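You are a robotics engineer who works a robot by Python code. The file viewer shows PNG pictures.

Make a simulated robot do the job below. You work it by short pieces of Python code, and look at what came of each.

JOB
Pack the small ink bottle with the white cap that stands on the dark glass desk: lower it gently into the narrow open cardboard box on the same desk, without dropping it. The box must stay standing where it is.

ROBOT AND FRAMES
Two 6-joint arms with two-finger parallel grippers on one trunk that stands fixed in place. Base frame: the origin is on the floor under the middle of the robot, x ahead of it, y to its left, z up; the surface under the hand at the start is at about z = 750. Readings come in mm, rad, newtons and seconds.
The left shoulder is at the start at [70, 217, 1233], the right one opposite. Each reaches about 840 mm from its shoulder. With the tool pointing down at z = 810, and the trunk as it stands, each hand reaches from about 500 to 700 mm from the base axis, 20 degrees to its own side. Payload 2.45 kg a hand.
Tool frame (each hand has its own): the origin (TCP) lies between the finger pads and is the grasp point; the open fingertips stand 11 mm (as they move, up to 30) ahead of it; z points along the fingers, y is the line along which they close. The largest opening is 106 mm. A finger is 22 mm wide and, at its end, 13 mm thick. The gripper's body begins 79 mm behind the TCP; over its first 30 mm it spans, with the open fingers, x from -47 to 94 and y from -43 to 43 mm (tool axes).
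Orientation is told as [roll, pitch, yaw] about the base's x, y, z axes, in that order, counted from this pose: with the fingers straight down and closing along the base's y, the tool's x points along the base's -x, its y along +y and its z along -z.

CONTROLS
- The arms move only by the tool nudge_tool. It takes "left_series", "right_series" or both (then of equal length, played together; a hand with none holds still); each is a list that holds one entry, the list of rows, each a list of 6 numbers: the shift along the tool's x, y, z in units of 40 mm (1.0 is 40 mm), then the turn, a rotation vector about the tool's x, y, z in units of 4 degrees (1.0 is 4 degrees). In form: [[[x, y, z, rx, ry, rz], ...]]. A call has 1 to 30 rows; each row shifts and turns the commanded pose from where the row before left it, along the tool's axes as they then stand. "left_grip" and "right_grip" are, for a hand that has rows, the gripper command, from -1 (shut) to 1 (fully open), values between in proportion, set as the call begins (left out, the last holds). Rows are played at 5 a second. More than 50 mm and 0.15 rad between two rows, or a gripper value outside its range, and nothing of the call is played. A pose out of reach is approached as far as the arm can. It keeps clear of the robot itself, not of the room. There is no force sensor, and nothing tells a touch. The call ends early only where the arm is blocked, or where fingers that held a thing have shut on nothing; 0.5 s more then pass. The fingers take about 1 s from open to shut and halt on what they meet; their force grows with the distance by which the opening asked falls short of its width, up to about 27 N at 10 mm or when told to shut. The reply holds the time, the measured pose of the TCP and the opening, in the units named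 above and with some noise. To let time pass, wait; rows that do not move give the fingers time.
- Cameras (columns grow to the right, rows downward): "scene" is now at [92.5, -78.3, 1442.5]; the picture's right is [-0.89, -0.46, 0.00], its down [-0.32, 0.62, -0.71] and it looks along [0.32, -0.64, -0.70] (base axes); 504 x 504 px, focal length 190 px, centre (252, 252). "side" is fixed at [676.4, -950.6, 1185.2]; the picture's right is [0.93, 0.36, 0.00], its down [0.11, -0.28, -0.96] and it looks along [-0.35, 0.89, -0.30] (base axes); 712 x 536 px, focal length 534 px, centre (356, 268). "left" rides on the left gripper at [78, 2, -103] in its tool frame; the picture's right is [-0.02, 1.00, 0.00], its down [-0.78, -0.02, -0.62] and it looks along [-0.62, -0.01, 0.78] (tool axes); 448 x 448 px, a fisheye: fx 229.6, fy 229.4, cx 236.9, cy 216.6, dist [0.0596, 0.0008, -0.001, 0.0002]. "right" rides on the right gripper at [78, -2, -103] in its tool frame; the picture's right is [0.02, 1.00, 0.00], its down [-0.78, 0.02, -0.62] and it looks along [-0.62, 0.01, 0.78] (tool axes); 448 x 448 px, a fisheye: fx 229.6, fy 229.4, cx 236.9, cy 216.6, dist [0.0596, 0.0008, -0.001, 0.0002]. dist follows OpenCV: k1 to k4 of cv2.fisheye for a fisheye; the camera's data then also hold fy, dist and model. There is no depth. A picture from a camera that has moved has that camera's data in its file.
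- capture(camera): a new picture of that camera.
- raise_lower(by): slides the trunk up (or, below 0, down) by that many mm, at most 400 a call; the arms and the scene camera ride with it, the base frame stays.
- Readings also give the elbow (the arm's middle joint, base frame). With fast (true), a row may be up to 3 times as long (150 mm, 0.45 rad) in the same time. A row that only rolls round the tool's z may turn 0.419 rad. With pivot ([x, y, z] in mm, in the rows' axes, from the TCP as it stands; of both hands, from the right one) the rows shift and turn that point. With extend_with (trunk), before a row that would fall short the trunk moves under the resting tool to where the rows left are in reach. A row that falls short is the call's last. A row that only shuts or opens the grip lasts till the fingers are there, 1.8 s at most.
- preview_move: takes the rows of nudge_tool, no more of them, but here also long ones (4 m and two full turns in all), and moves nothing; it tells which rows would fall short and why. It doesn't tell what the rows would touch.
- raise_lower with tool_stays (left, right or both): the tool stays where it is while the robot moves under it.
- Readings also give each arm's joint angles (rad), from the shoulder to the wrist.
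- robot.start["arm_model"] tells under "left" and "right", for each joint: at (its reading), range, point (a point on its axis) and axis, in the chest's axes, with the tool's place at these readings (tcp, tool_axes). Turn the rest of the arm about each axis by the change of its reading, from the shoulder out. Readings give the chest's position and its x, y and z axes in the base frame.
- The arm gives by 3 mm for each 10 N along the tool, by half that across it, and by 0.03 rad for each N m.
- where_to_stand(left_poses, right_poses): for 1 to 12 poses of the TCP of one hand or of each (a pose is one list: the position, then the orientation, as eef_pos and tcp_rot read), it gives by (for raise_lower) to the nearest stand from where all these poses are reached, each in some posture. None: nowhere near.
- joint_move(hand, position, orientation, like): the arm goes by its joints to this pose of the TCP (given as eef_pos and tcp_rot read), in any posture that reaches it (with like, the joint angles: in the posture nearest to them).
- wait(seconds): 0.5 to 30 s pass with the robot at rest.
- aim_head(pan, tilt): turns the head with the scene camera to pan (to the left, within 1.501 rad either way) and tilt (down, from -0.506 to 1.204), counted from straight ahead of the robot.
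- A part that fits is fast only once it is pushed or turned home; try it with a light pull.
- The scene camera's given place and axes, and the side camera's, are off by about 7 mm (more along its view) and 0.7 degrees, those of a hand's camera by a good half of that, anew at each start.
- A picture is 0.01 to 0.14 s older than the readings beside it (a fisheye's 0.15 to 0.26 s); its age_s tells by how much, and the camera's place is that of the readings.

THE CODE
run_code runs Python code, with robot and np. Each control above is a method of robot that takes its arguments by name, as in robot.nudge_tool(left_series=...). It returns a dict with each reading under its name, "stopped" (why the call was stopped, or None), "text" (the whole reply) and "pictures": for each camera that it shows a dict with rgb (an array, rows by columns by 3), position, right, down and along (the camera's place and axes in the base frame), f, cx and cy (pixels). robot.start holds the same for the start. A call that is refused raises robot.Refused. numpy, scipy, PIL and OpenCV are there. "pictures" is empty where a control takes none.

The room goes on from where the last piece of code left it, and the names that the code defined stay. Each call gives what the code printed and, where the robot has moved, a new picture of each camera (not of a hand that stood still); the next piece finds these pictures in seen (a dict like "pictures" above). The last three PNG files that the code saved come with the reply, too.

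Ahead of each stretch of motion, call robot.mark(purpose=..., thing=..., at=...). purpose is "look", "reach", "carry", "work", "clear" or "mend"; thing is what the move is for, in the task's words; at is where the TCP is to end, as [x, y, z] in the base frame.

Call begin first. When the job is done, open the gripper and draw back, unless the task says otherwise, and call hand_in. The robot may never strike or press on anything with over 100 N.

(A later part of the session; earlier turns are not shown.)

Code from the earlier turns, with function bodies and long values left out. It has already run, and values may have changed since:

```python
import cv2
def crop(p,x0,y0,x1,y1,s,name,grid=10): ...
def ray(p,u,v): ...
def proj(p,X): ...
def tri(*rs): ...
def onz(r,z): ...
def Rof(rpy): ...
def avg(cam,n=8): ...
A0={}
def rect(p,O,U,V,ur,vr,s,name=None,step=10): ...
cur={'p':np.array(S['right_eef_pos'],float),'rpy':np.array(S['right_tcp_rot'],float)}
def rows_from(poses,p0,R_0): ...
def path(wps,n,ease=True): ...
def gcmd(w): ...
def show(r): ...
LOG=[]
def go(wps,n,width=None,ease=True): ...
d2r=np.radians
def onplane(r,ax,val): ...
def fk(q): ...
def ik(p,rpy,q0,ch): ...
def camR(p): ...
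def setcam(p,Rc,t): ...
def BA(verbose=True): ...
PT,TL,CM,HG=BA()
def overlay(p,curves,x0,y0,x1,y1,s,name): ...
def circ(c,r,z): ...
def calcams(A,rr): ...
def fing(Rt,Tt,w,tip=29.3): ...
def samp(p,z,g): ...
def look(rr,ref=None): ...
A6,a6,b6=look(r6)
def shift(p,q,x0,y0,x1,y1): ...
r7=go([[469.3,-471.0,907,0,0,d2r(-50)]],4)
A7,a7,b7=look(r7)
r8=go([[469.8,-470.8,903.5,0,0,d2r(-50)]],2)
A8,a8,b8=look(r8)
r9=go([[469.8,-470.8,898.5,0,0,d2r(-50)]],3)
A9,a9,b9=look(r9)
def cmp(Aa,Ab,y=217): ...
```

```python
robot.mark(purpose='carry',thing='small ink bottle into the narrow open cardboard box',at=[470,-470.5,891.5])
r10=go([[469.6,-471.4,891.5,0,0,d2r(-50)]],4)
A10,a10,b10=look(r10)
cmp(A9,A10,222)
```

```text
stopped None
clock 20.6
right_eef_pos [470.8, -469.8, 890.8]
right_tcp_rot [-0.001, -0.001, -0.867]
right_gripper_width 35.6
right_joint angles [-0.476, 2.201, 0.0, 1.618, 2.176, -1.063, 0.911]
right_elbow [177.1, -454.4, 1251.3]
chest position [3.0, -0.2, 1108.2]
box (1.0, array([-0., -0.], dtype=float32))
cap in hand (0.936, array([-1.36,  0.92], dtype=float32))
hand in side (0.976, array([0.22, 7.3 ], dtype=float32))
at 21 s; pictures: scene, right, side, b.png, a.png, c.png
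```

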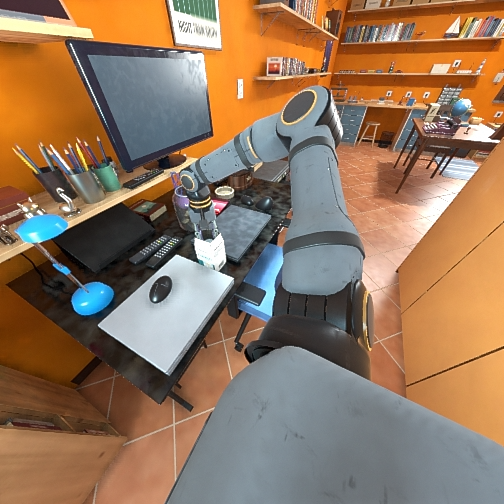

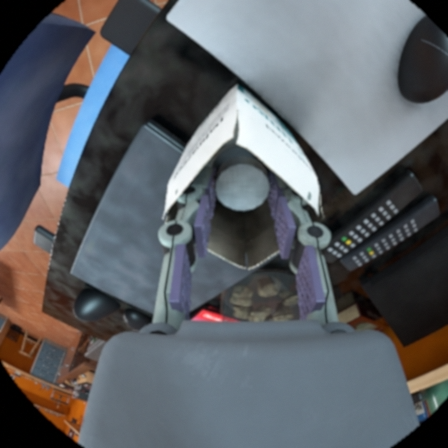

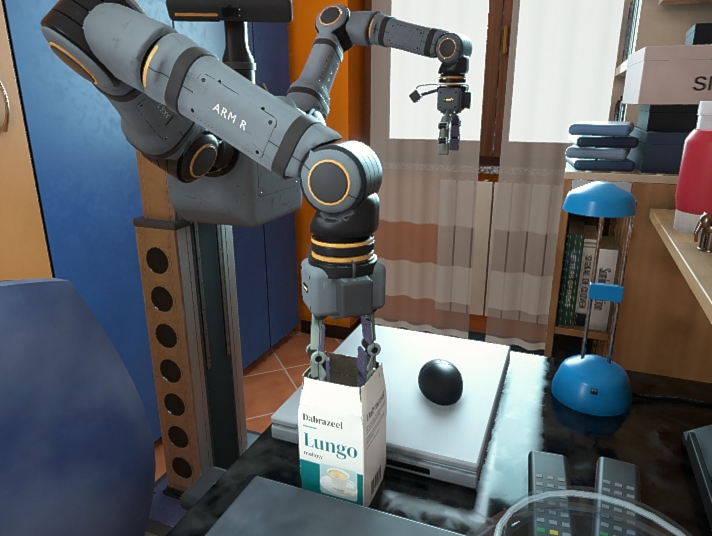

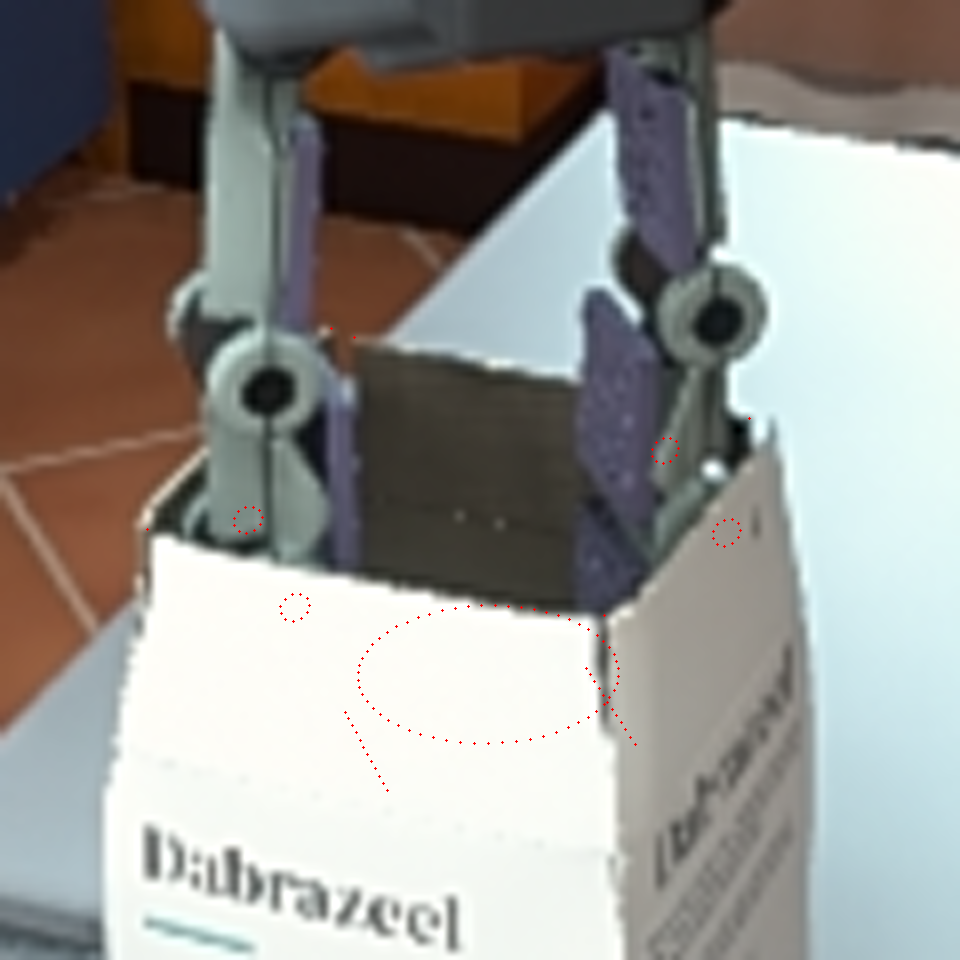

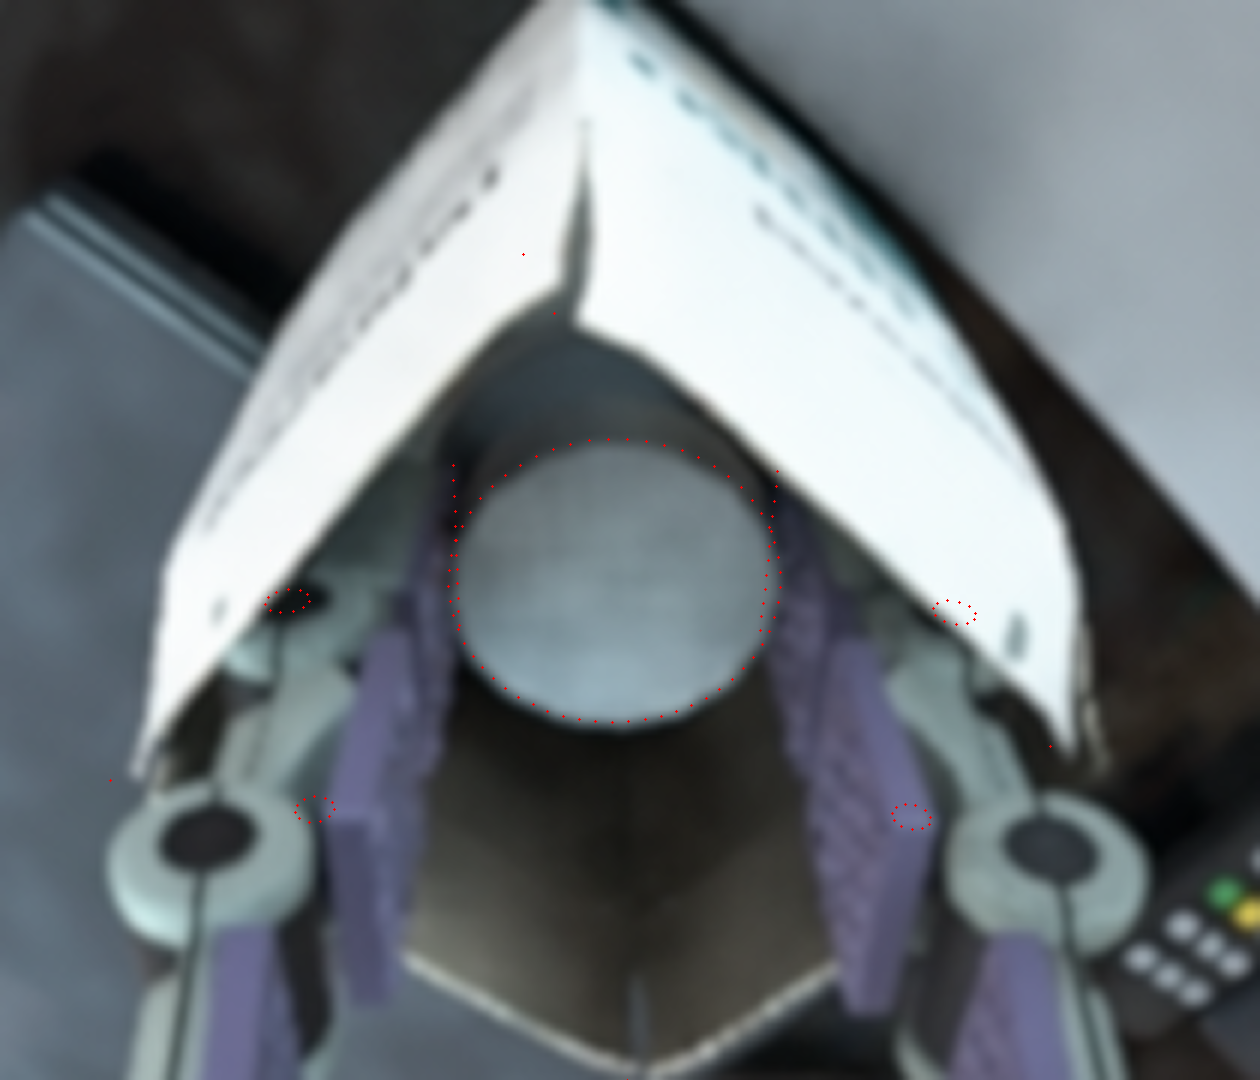

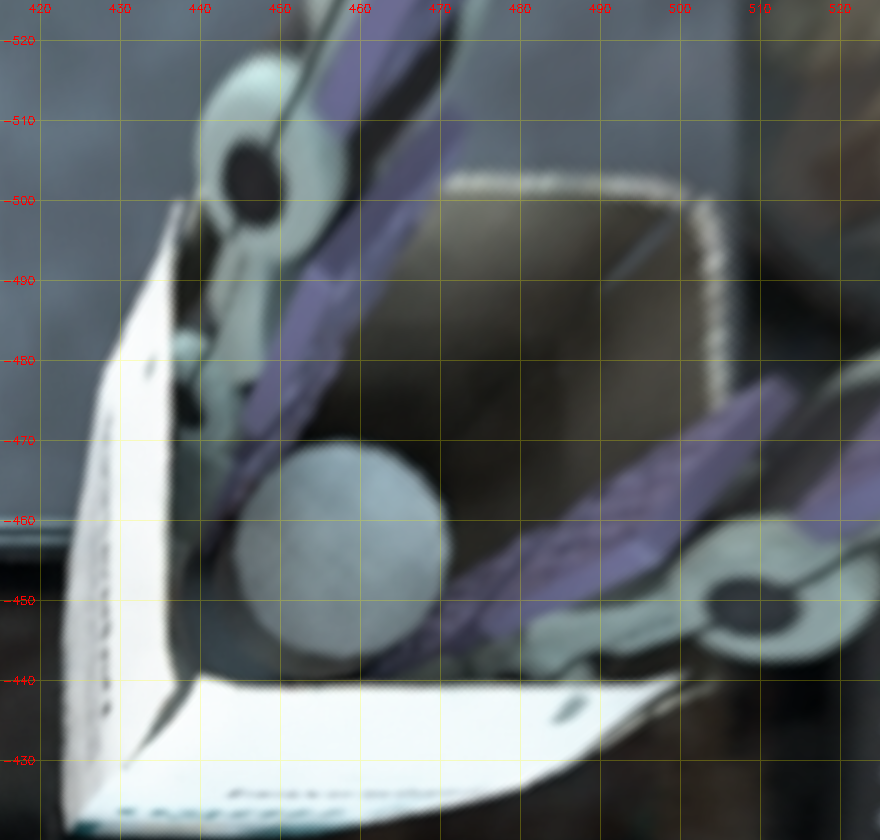

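```python
def capedge(p):
    g=p['rgb'][200:230,236:249].astype(float).mean((1,2));d=np.diff(g);i=int(np.argmin(d[1:-1]))+1
    return round(200+i+0.5+0.5*(d[i-1]-d[i+1])/(d[i-1]-2*d[i]+d[i+1]),2)
e0=capedge(A10['right']);print([capedge(A['right']) for A in(A6,A7,A8,A9,A10)])
robot.mark(purpose='carry',thing='small ink bottle into the narrow open cardboard box',at=[470,-470.5,855])
def step(z,x=469.3,y=-472.0,n=3):
    rows,Q=path([[x,y,z,0,0,d2r(-50)]],n,False)
    r=robot.nudge_tool(right_series=[rows]);cur['p']=Q[-1,:3].copy();LOG.append(r)
    ps=avg('side',2)[0];pr=avg('right',3)[0]
    bs=shift(A0['side'],ps,299,408,362,460)[1];ce=capedge(pr)
    print(z,r['stopped'],r['right_eef_pos'],r['right_tcp_rot'],r['right_gripper_width'],'box',bs,'cap',ce)
    return r,(r['stopped'] is not None or r['right_eef_pos'][2]-z>1.0 or np.abs(bs).max()>0.5 or abs(ce-e0)>0.7)
for z in(882.5,873.5,864.5,855.5):
    r11,hit=step(z)
    if hit: break
A11,a11,b11=look(r11)
```

```text
[np.float64(210.23), np.float64(210.22), np.float64(210.19), np.float64(210.23), np.float64(210.24)]
882.5 None [469.2, -471.4, 880.9] [-0.001, -0.002, -0.867] 35.6 box [-0. -0.] cap 210.27
873.5 None [470.1, -472.4, 873.4] [0.0, -0.003, -0.866] 35.6 box [-0. -0.] cap 210.12
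864.5 None [469.2, -470.8, 864.0] [0.0, -0.003, -0.866] 35.6 box [ 0. -0.] cap 210.14
855.5 None [469.0, -471.2, 856.2] [0.0, -0.003, -0.866] 35.6 box [-0. -0.] cap 216.52
at 25 s; pictures: scene, right, side, b.png, a.png, c.png
```

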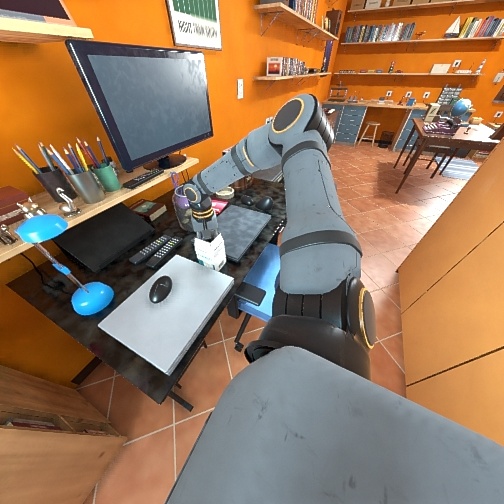

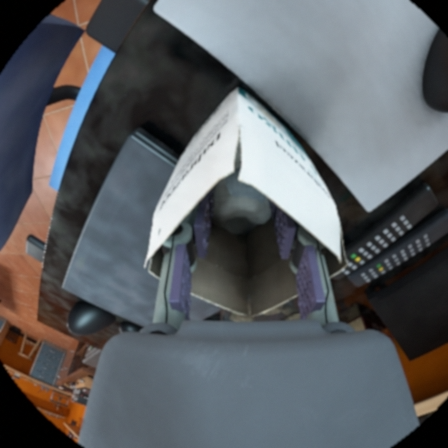

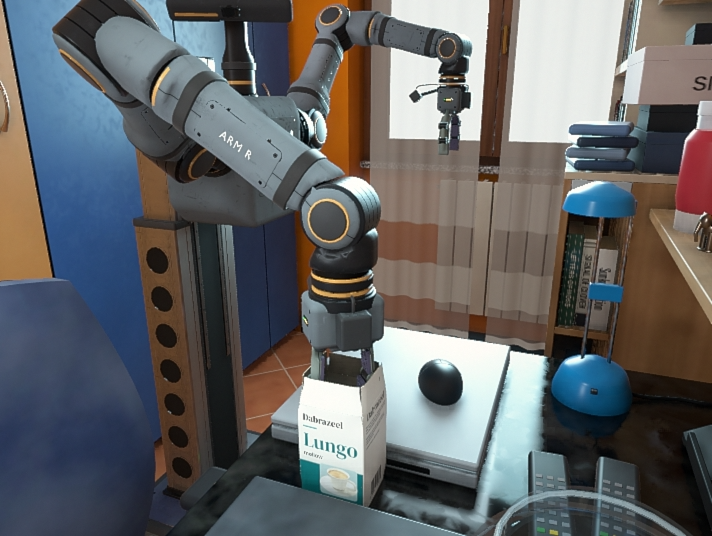

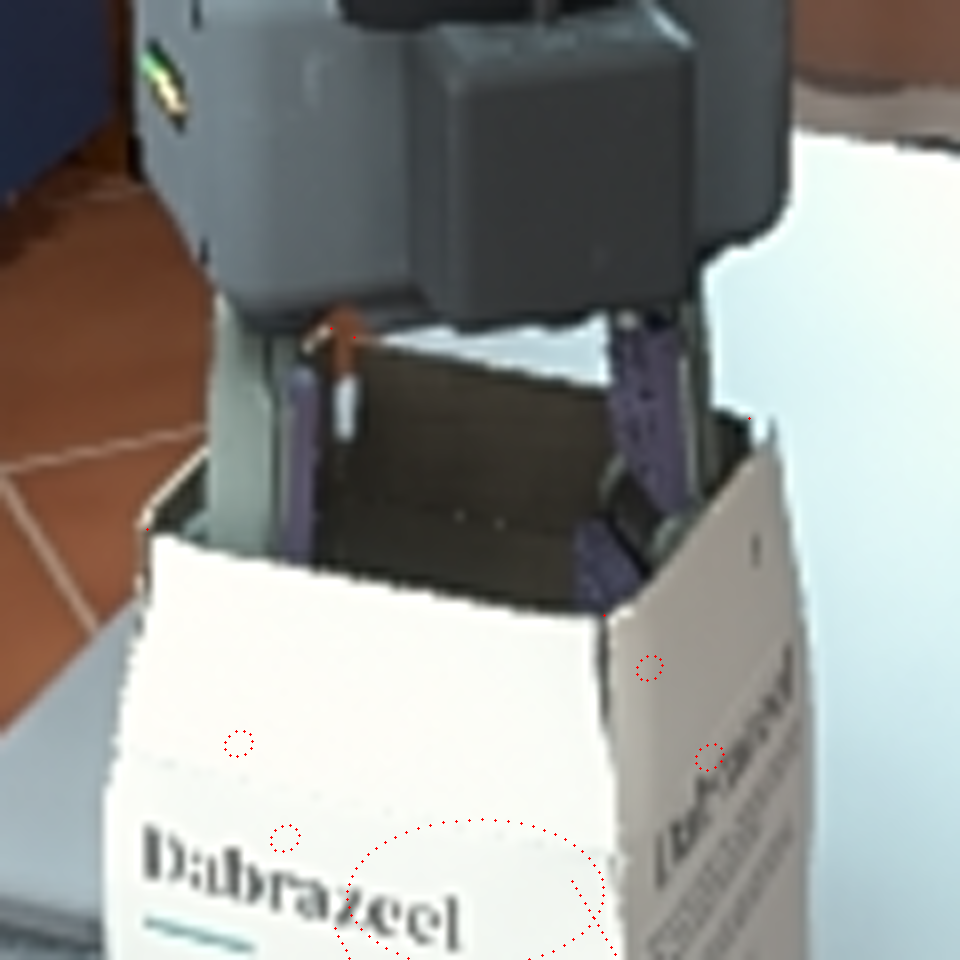

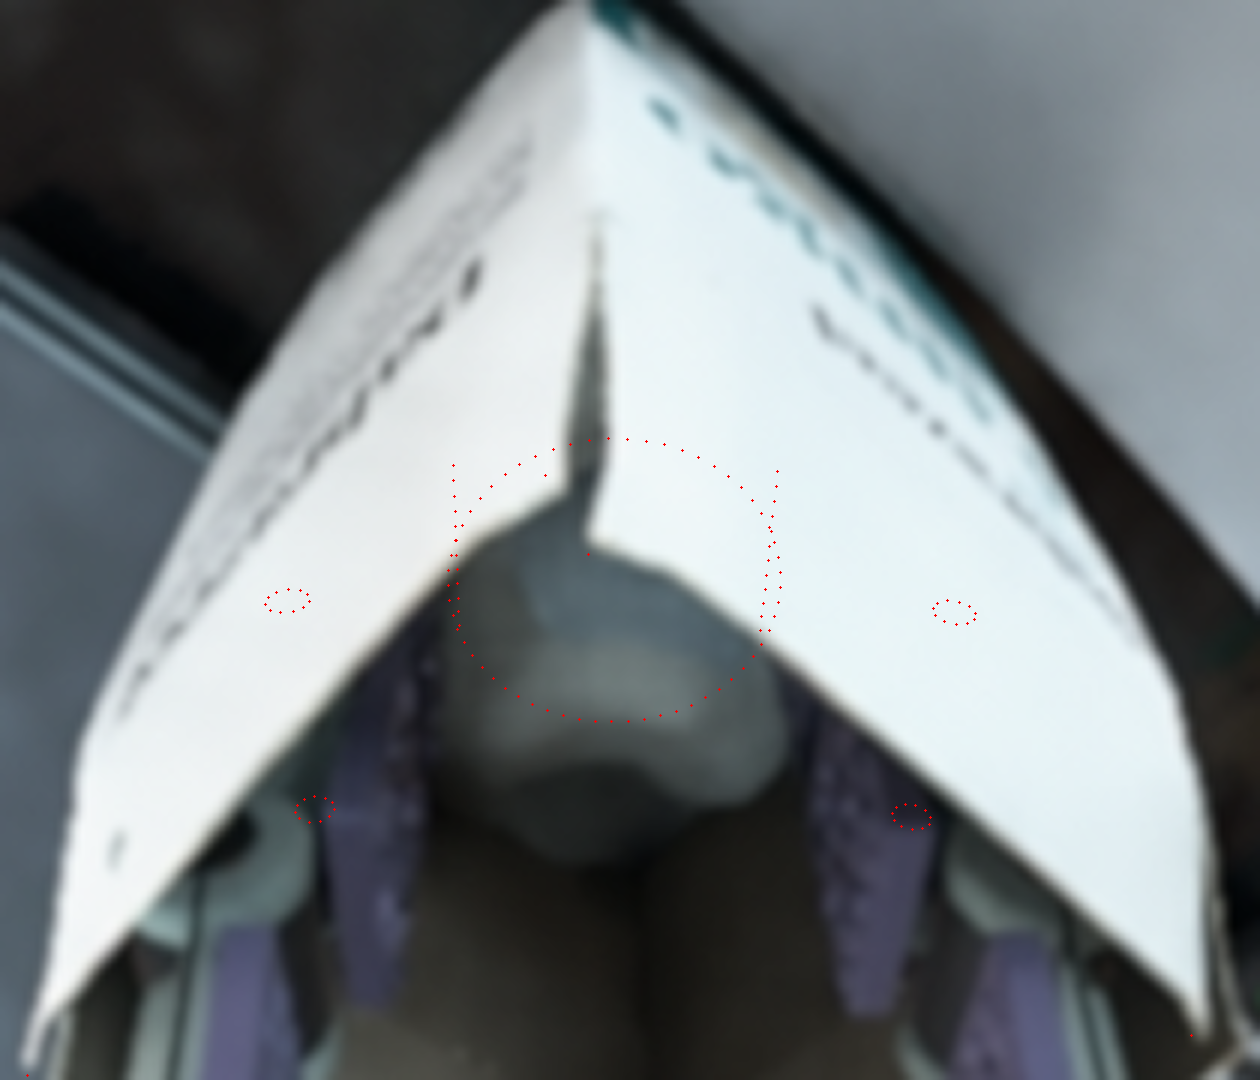

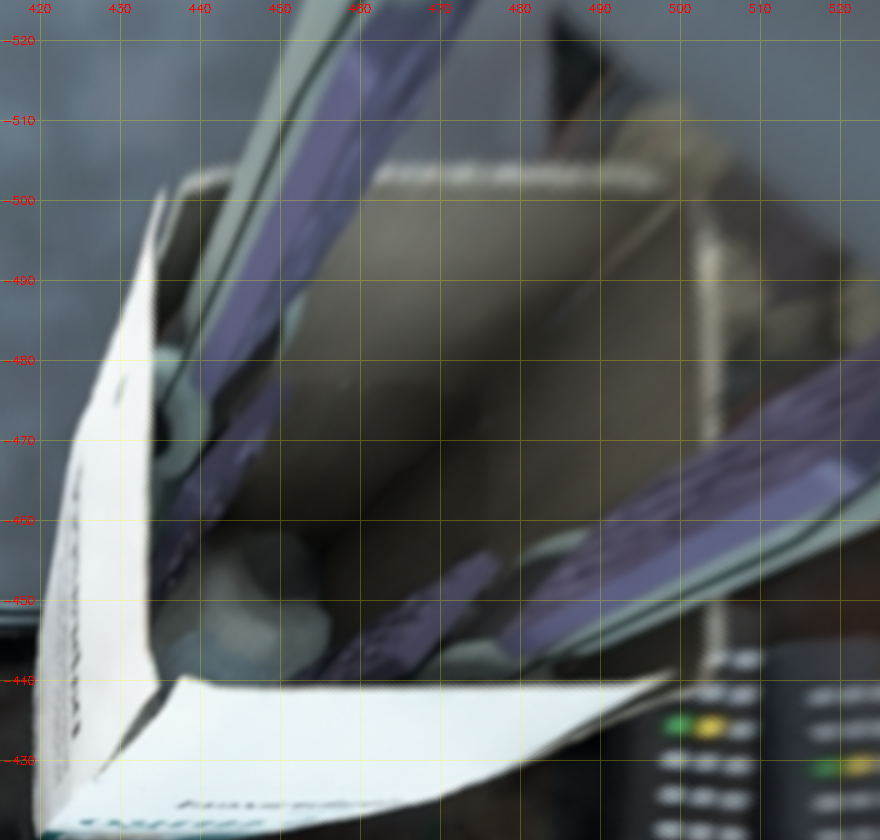

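```python
def sidez(ps,z):
    # rectified patch of the gripper body, drawn for the commanded height z
    b=dict(CM['side',0]);b['rgb']=ps['rgb'];Rt=Rof([0,0,d2r(-50)])
    O=np.array([469.3,-471.5,z])-Rt[:,0]*33
    us=np.arange(-36,30,0.5);vs=np.arange(-175,-100,0.5);uu,vv=np.meshgrid(us,vs)
    px=proj(b,O+uu.reshape(-1,1)*Rt[:,1]+vv.reshape(-1,1)*Rt[:,2]).astype(np.float32)
    return cv2.remap(cv2.cvtColor(np.ascontiguousarray(ps['rgb']),cv2.COLOR_RGB2GRAY).astype(np.float32),px[:,0].reshape(uu.shape),px[:,1].reshape(uu.shape),cv2.INTER_CUBIC)
ref=sidez(A11['side'],855.5)
def lag(ps,z):
    cc,W=cv2.findTransformECC(ref,sidez(ps,z),np.eye(2,3,dtype=np.float32),cv2.MOTION_TRANSLATION,(3,100,1e-6),None,5)
    return round(float(-W[1,2]/2),2)
print([lag(A['side'],z) for A,z in((A6,915),(A7,907),(A8,903.5),(A9,898.5),(A10,891.5))])
def step(z,x=469.3,y=-472.0,n=3):
    rows,Q=path([[x,y,z,0,0,d2r(-50)]],n,False)
    r=robot.nudge_tool(right_series=[rows]);cur['p']=Q[-1,:3].copy();LOG.append(r)
    ps=avg('side',3)[0]
    bs=shift(A0['side'],ps,299,408,362,460)[1];lg=lag(ps,z)
    print(z,r['stopped'],r['right_eef_pos'],r['right_tcp_rot'],r['right_gripper_width'],'box',bs,'lag',lg)
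    return r,(r['stopped'] is not None or r['right_eef_pos'][2]-z>1.3 or np.abs(bs).max()>0.3 or lg>1.2 or abs(r['right_gripper_width']-35.6)>0.25)
robot.mark(purpose='carry',thing='small ink bottle into the narrow open cardboard box',at=[469.3,-471.5,822])
for z in(848,840,832,826):
    r12,hit=step(z)
    if hit: break
A12={c_:avg(c_,6)[0] for c_ in('right','side','scene')}
crop(A12['side'],280,290,410,420,7,'b.png');crop(A12['right'],90,80,400,360,4,'a.png',20);crop(A12['scene'],175,195,245,280,10,'c.png')
```

```text
[0.08, 0.58, -0.78, -0.7, -0.94]
848 None [469.2, -471.3, 849.5] [0.001, -0.003, -0.866] 35.6 box [-0.  0.] lag 0.33
at 26 s; pictures: scene, right, side, b.png, a.png, c.png
```

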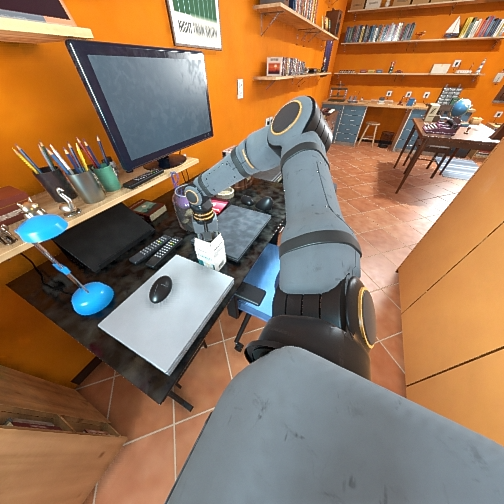

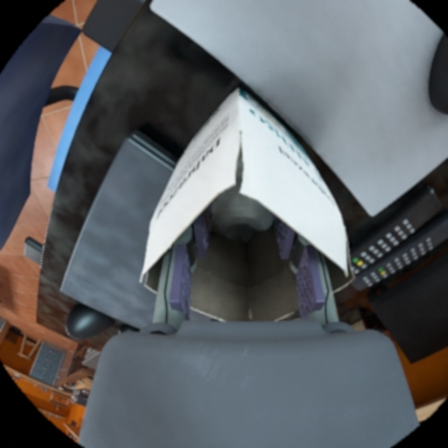

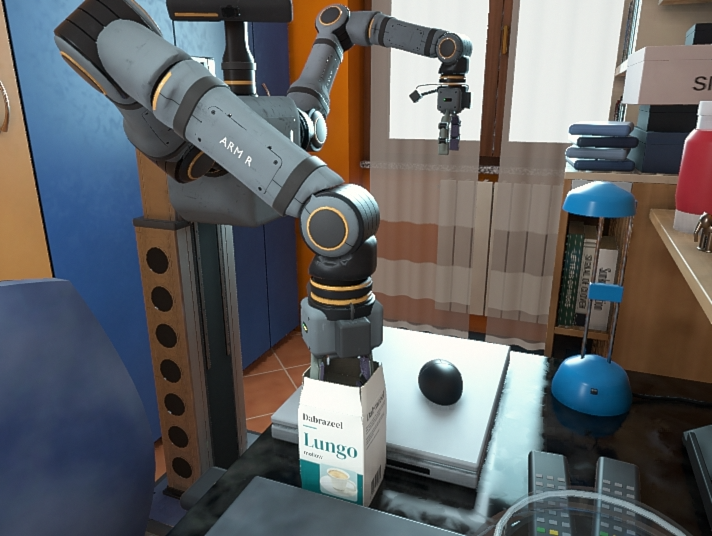

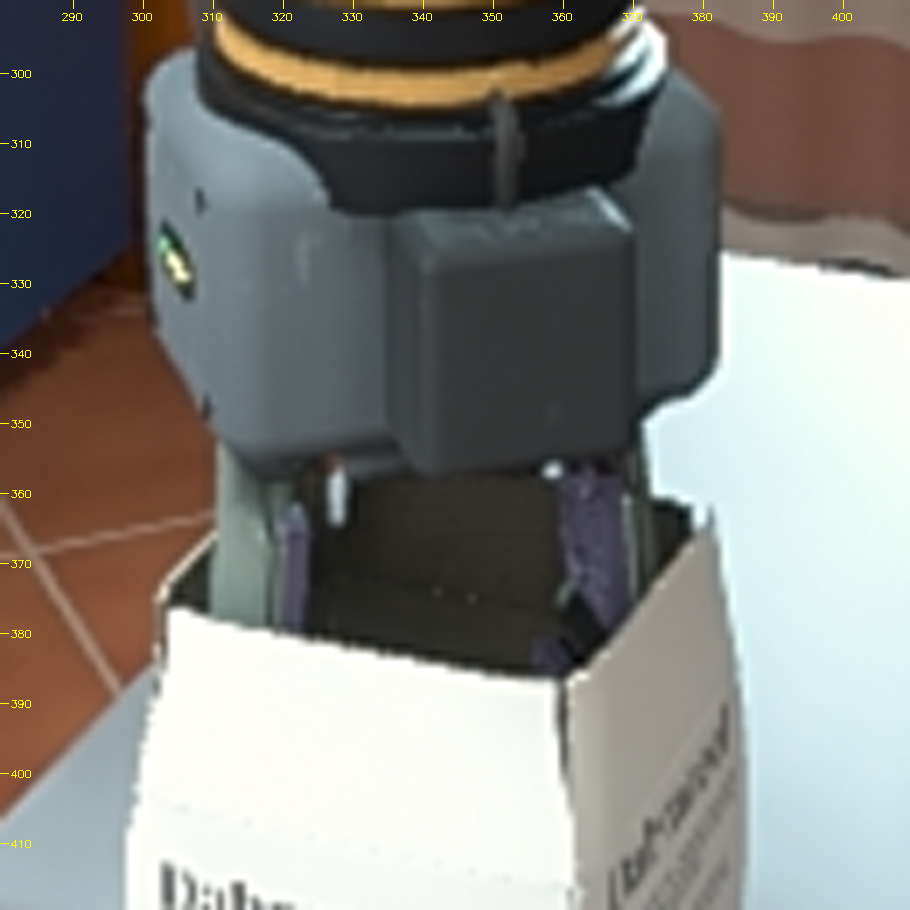

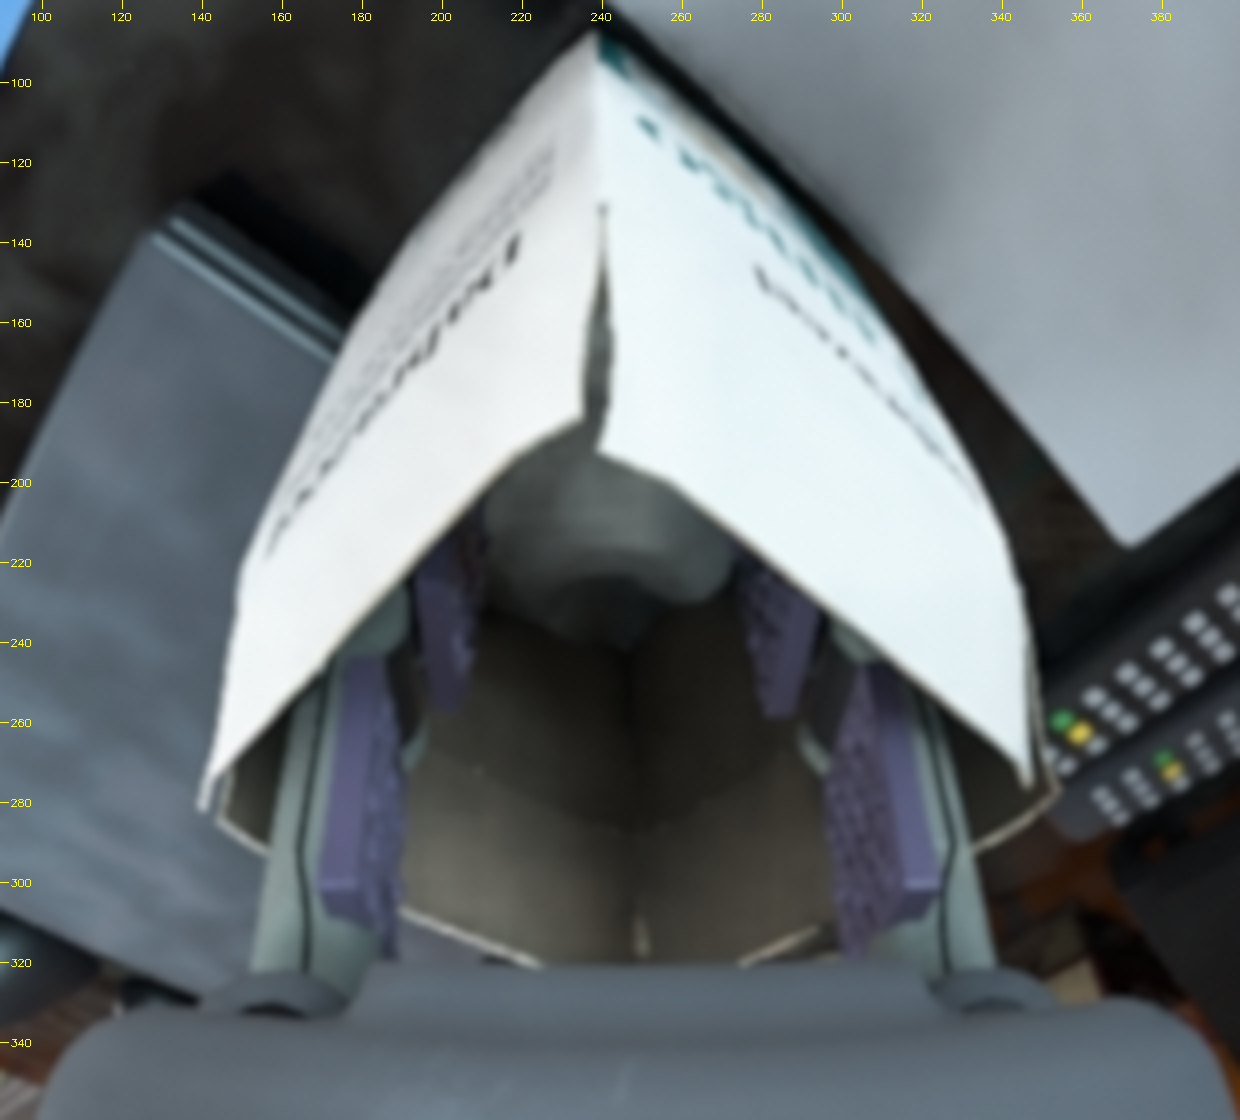

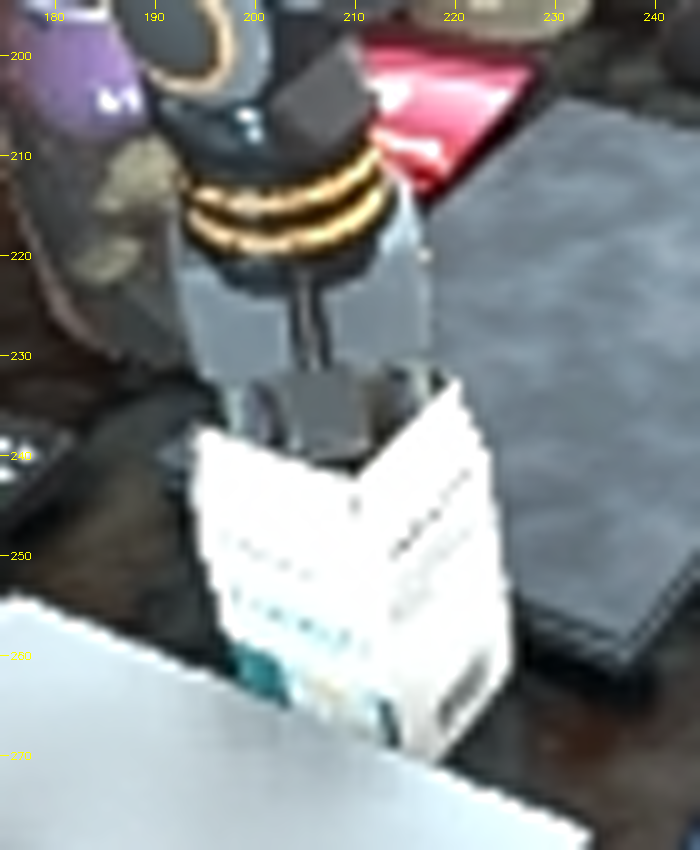

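```python
def step(z,x=469.3,y=-472.0,n=3):
    rows,Q=path([[x,y,z,0,0,d2r(-50)]],n,False)
    r=robot.nudge_tool(right_series=[rows]);cur['p']=Q[-1,:3].copy();LOG.append(r)
    ps=avg('side',3)[0]
    bs=shift(A0['side'],ps,299,408,362,460)[1];lg=lag(ps,z)
    print(z,r['stopped'],r['right_eef_pos'],r['right_tcp_rot'],r['right_gripper_width'],'box',bs,'lag',lg)
    return r,(r['stopped'] is not None or r['right_eef_pos'][2]-z>2.3 or np.abs(bs).max()>0.3 or lg>1.5 or abs(r['right_gripper_width']-35.6)>0.25)
robot.mark(purpose='carry',thing='small ink bottle into the narrow open cardboard box',at=[469.3,-471.5,822])
for z in(839.5,831,824):
    r13,hit=step(z)
    if hit: break
A13={c_:avg(c_,6)[0] for c_ in('right','side','scene')}
crop(A13['side'],280,290,410,420,7,'b.png');crop(A13['right'],90,80,400,360,4,'a.png',20)
```

```text
839.5 None [471.1, -472.3, 838.4] [0.001, -0.003, -0.866] 35.6 box [-0.  0.] lag -0.72
831 None [471.1, -471.0, 830.6] [0.0, -0.003, -0.866] 35.6 box [0. 0.] lag 0.28
824 None [469.3, -471.4, 823.4] [-0.002, -0.003, -0.867] 35.6 box [ 0. -0.] lag -0.4
at 29 s; pictures: scene, right, side, b.png, a.png
```

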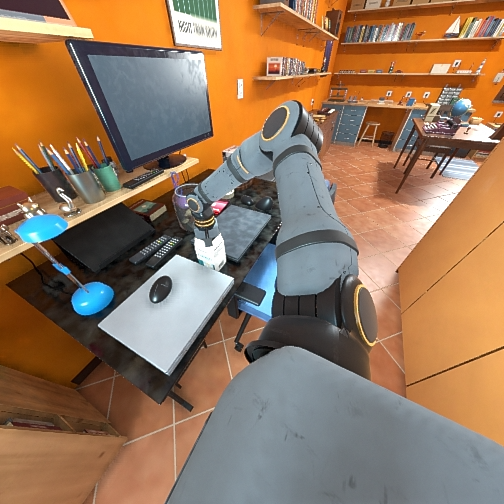

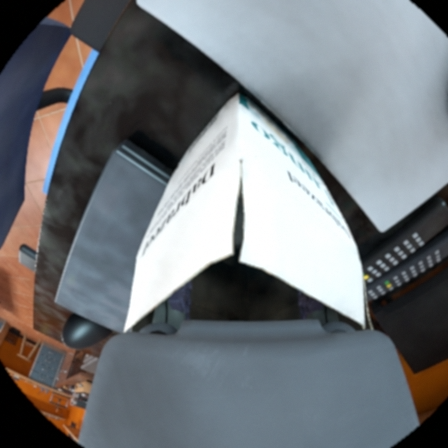

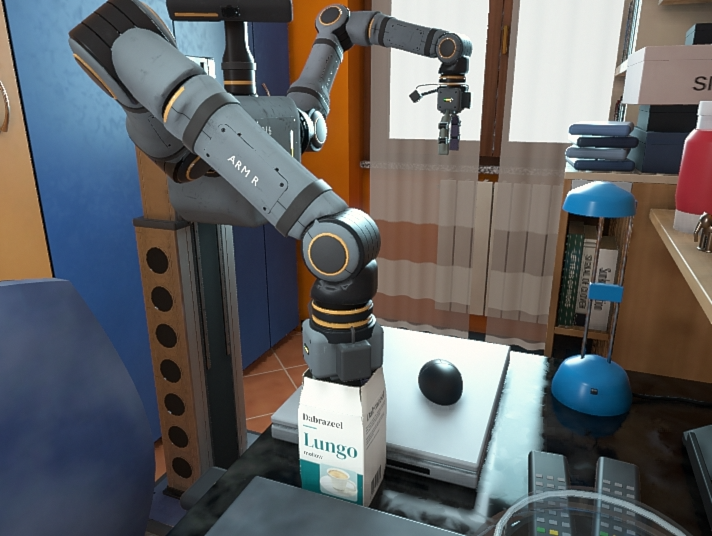

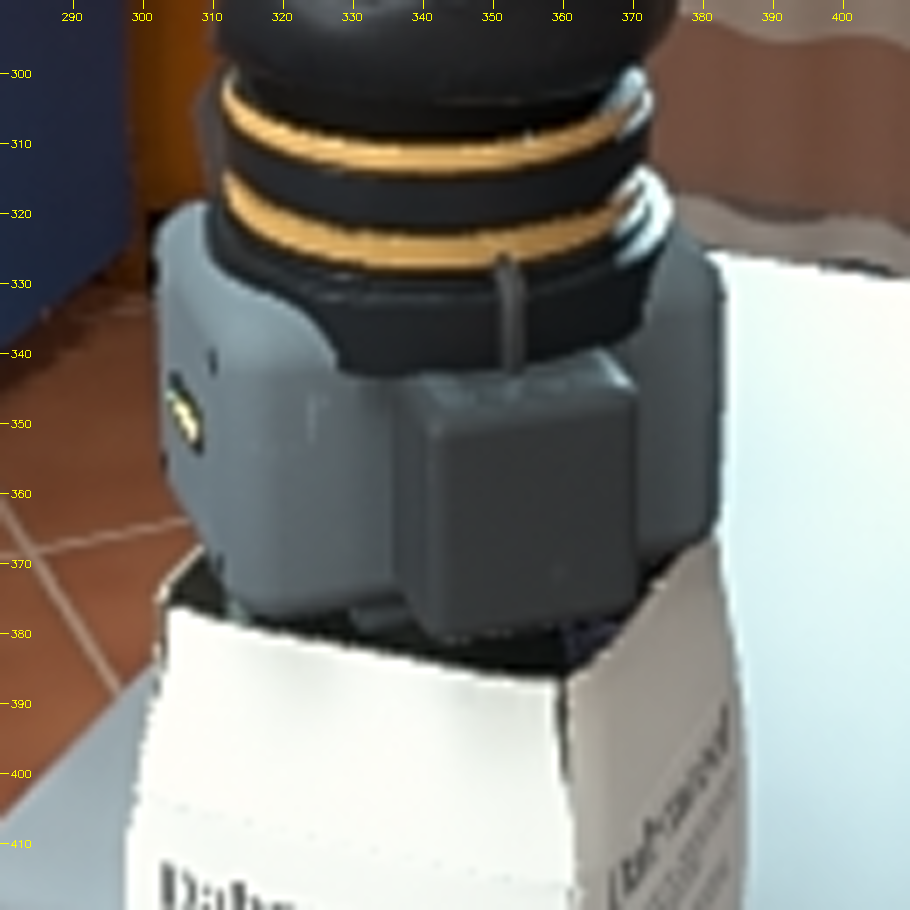

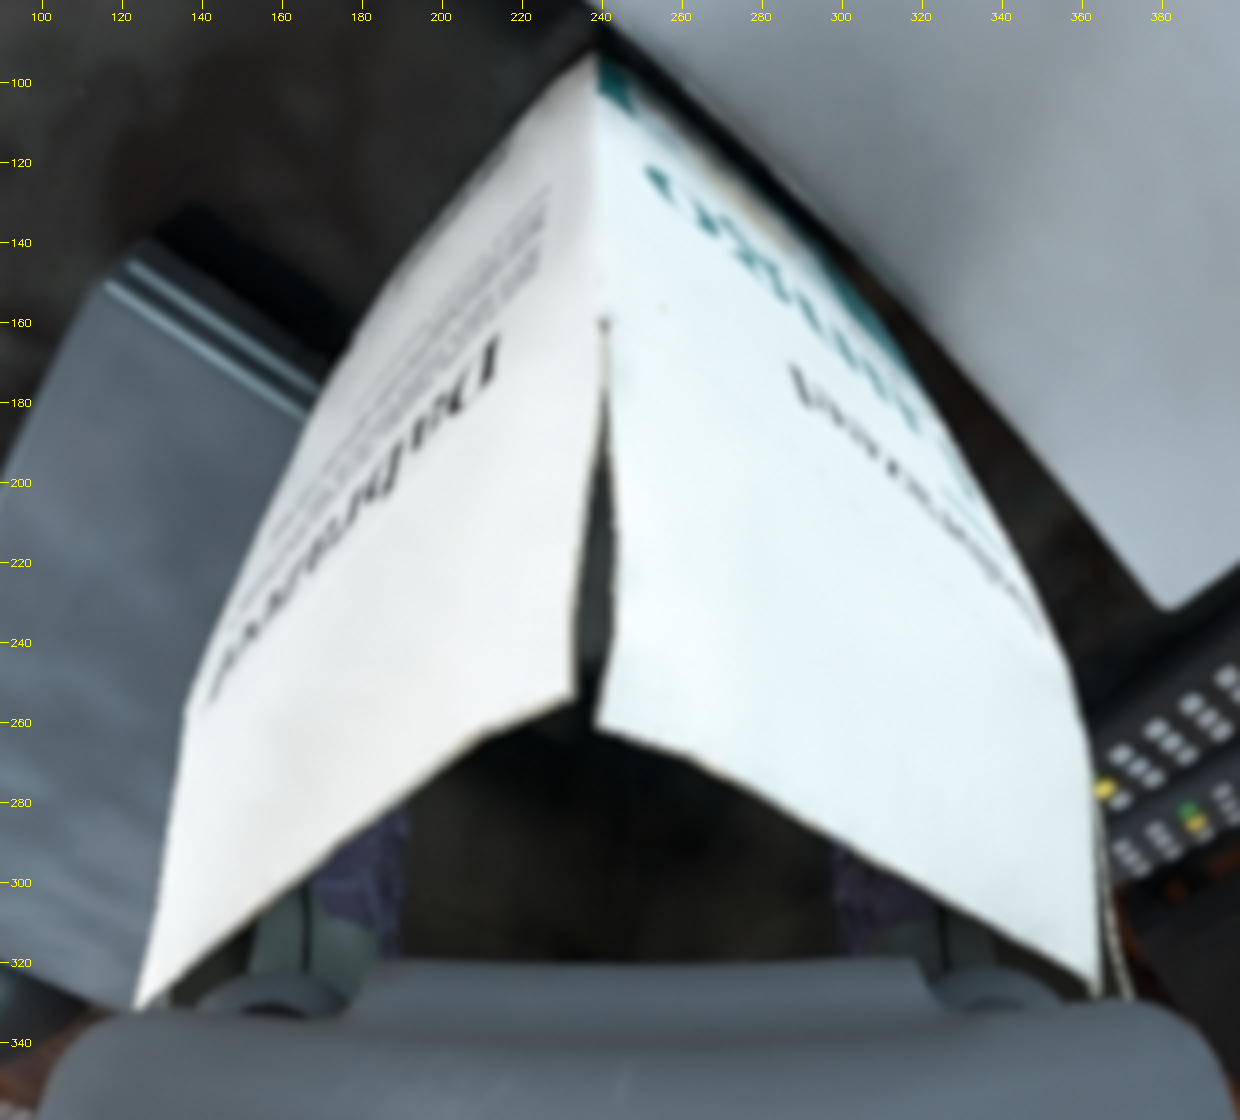

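```python
robot.mark(purpose='carry',thing='small ink bottle into the narrow open cardboard box',at=[469.3,-471.5,819])
r14,hit=step(818)
A14={c_:avg(c_,6)[0] for c_ in('right','side','scene')}
crop(A14['side'],280,290,410,420,7,'b.png');crop(A14['right'],90,80,400,360,4,'a.png',20)
```

```text
818 None [469.0, -471.7, 822.9] [0.0, -0.005, -0.867] 35.6 box [0. 0.] lag 4.92
at 30 s; pictures: scene, side, b.png, a.png
```

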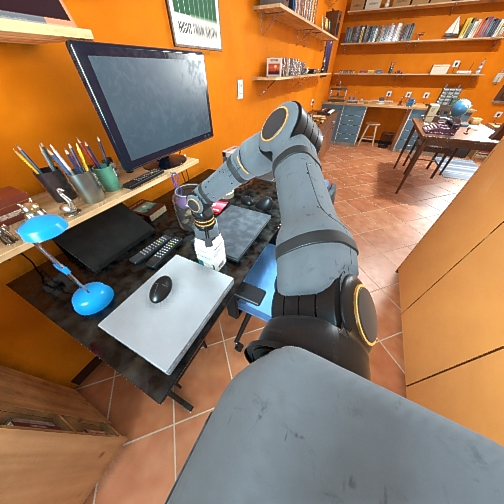

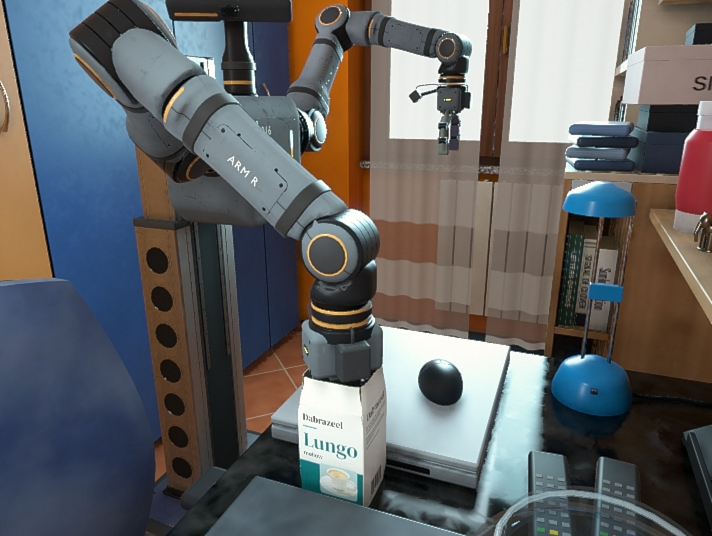

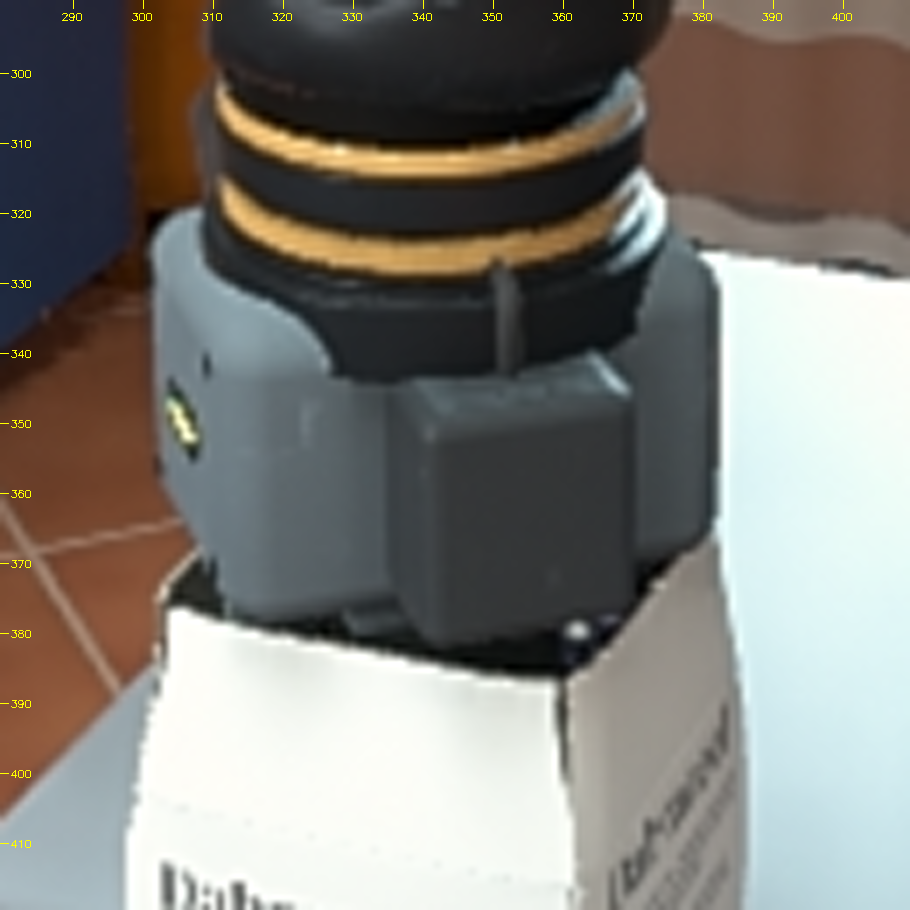

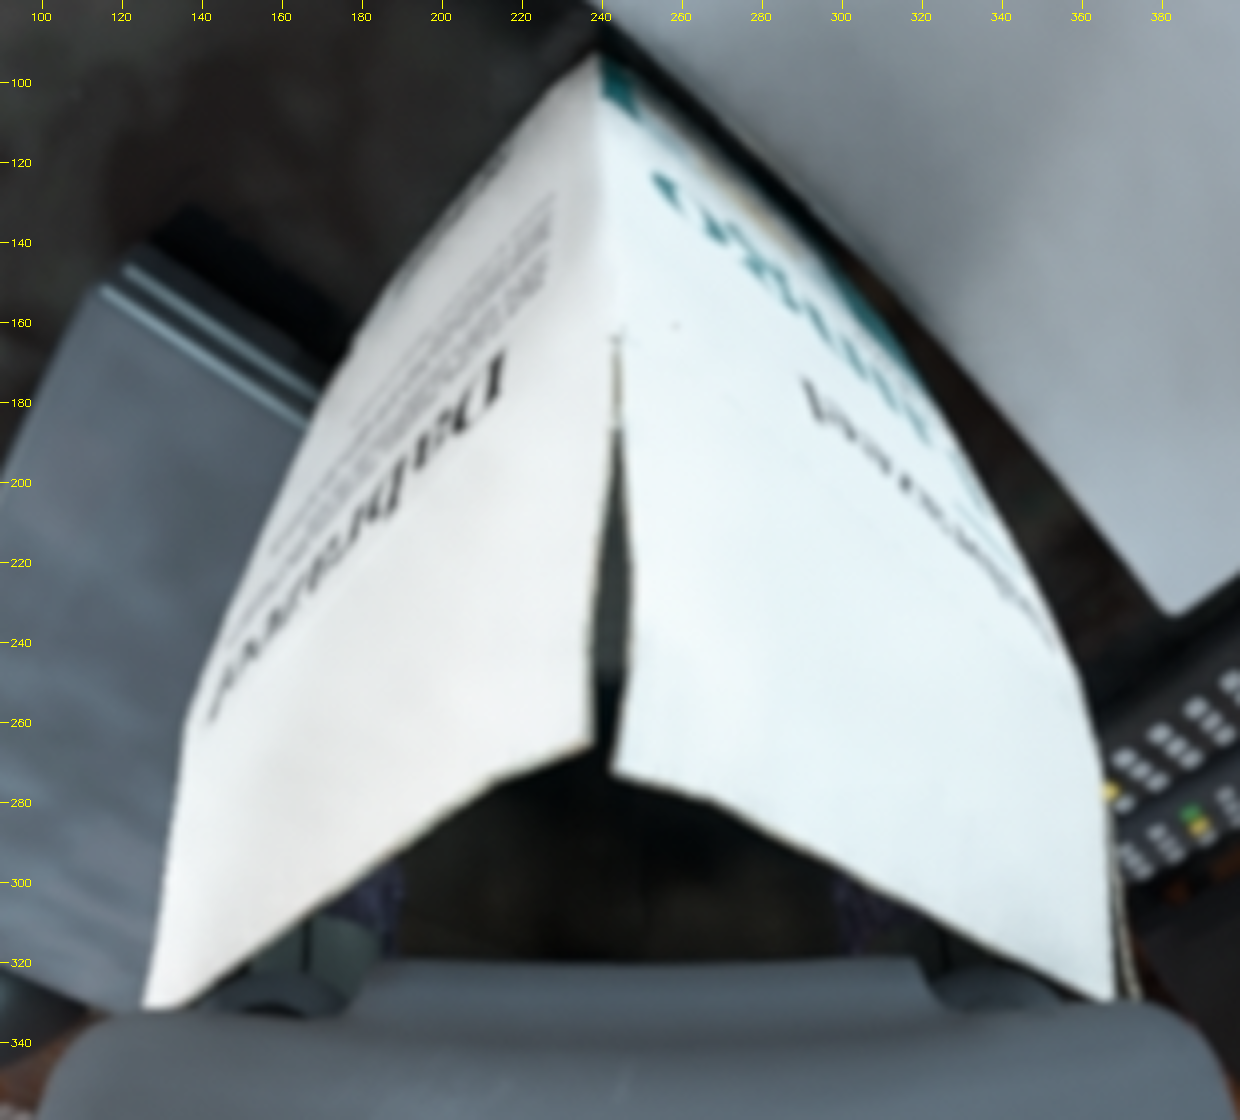

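```python
robot.mark(purpose='clear',thing='small ink bottle in the cardboard box',at=[469,-471,1010])
r=go([[469.3,-472,822.5,0,0,d2r(-50)]],1)
r=robot.nudge_tool(right_series=[[[0,0,0,0,0,0]]],right_grip=gcmd(40));print(r['right_gripper_width'],r['right_eef_pos'])
bs=shift(A0['side'],avg('side',3)[0],299,408,362,460)[1];print('box',bs)
if r['right_gripper_width']>38 and np.abs(bs).max()<1.5:
    r15=go([[469.3,-472,840,0,0,d2r(-50)]],4)
    A15={c_:avg(c_,4)[0] for c_ in('right','side')}
    print('box',shift(A0['side'],A15['side'],299,408,362,460))
    crop(A15['side'],280,290,410,520,4,'b.png')
```

```text
stopped None
clock 30.5
right_eef_pos [469.1, -471.8, 823.0]
right_tcp_rot [0.0, -0.001, -0.866]
right_gripper_width 35.6
right_joint angles [-0.672, 2.224, 0.0, 1.593, 2.206, -0.883, 0.892]
right_elbow [204.6, -454.8, 1231.7]
chest position [3.8, -1.5, 1108.3]
39.5 [469.4, -471.3, 821.8]
box [ 0. -0.]
stopped None
clock 32.5
right_eef_pos [468.3, -470.9, 839.6]
right_tcp_rot [0.0, -0.002, -0.867]
right_gripper_width 39.5
right_joint angles [-0.613, 2.208, 0.0, 1.606, 2.185, -0.932, 0.904]
right_elbow [196.5, -456.6, 1236.5]
chest position [3.7, -1.5, 1108.4]
box (1.0, array([ 0.  , -0.01], dtype=float32))
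at 33 s; pictures: scene, right, side, b.png
```

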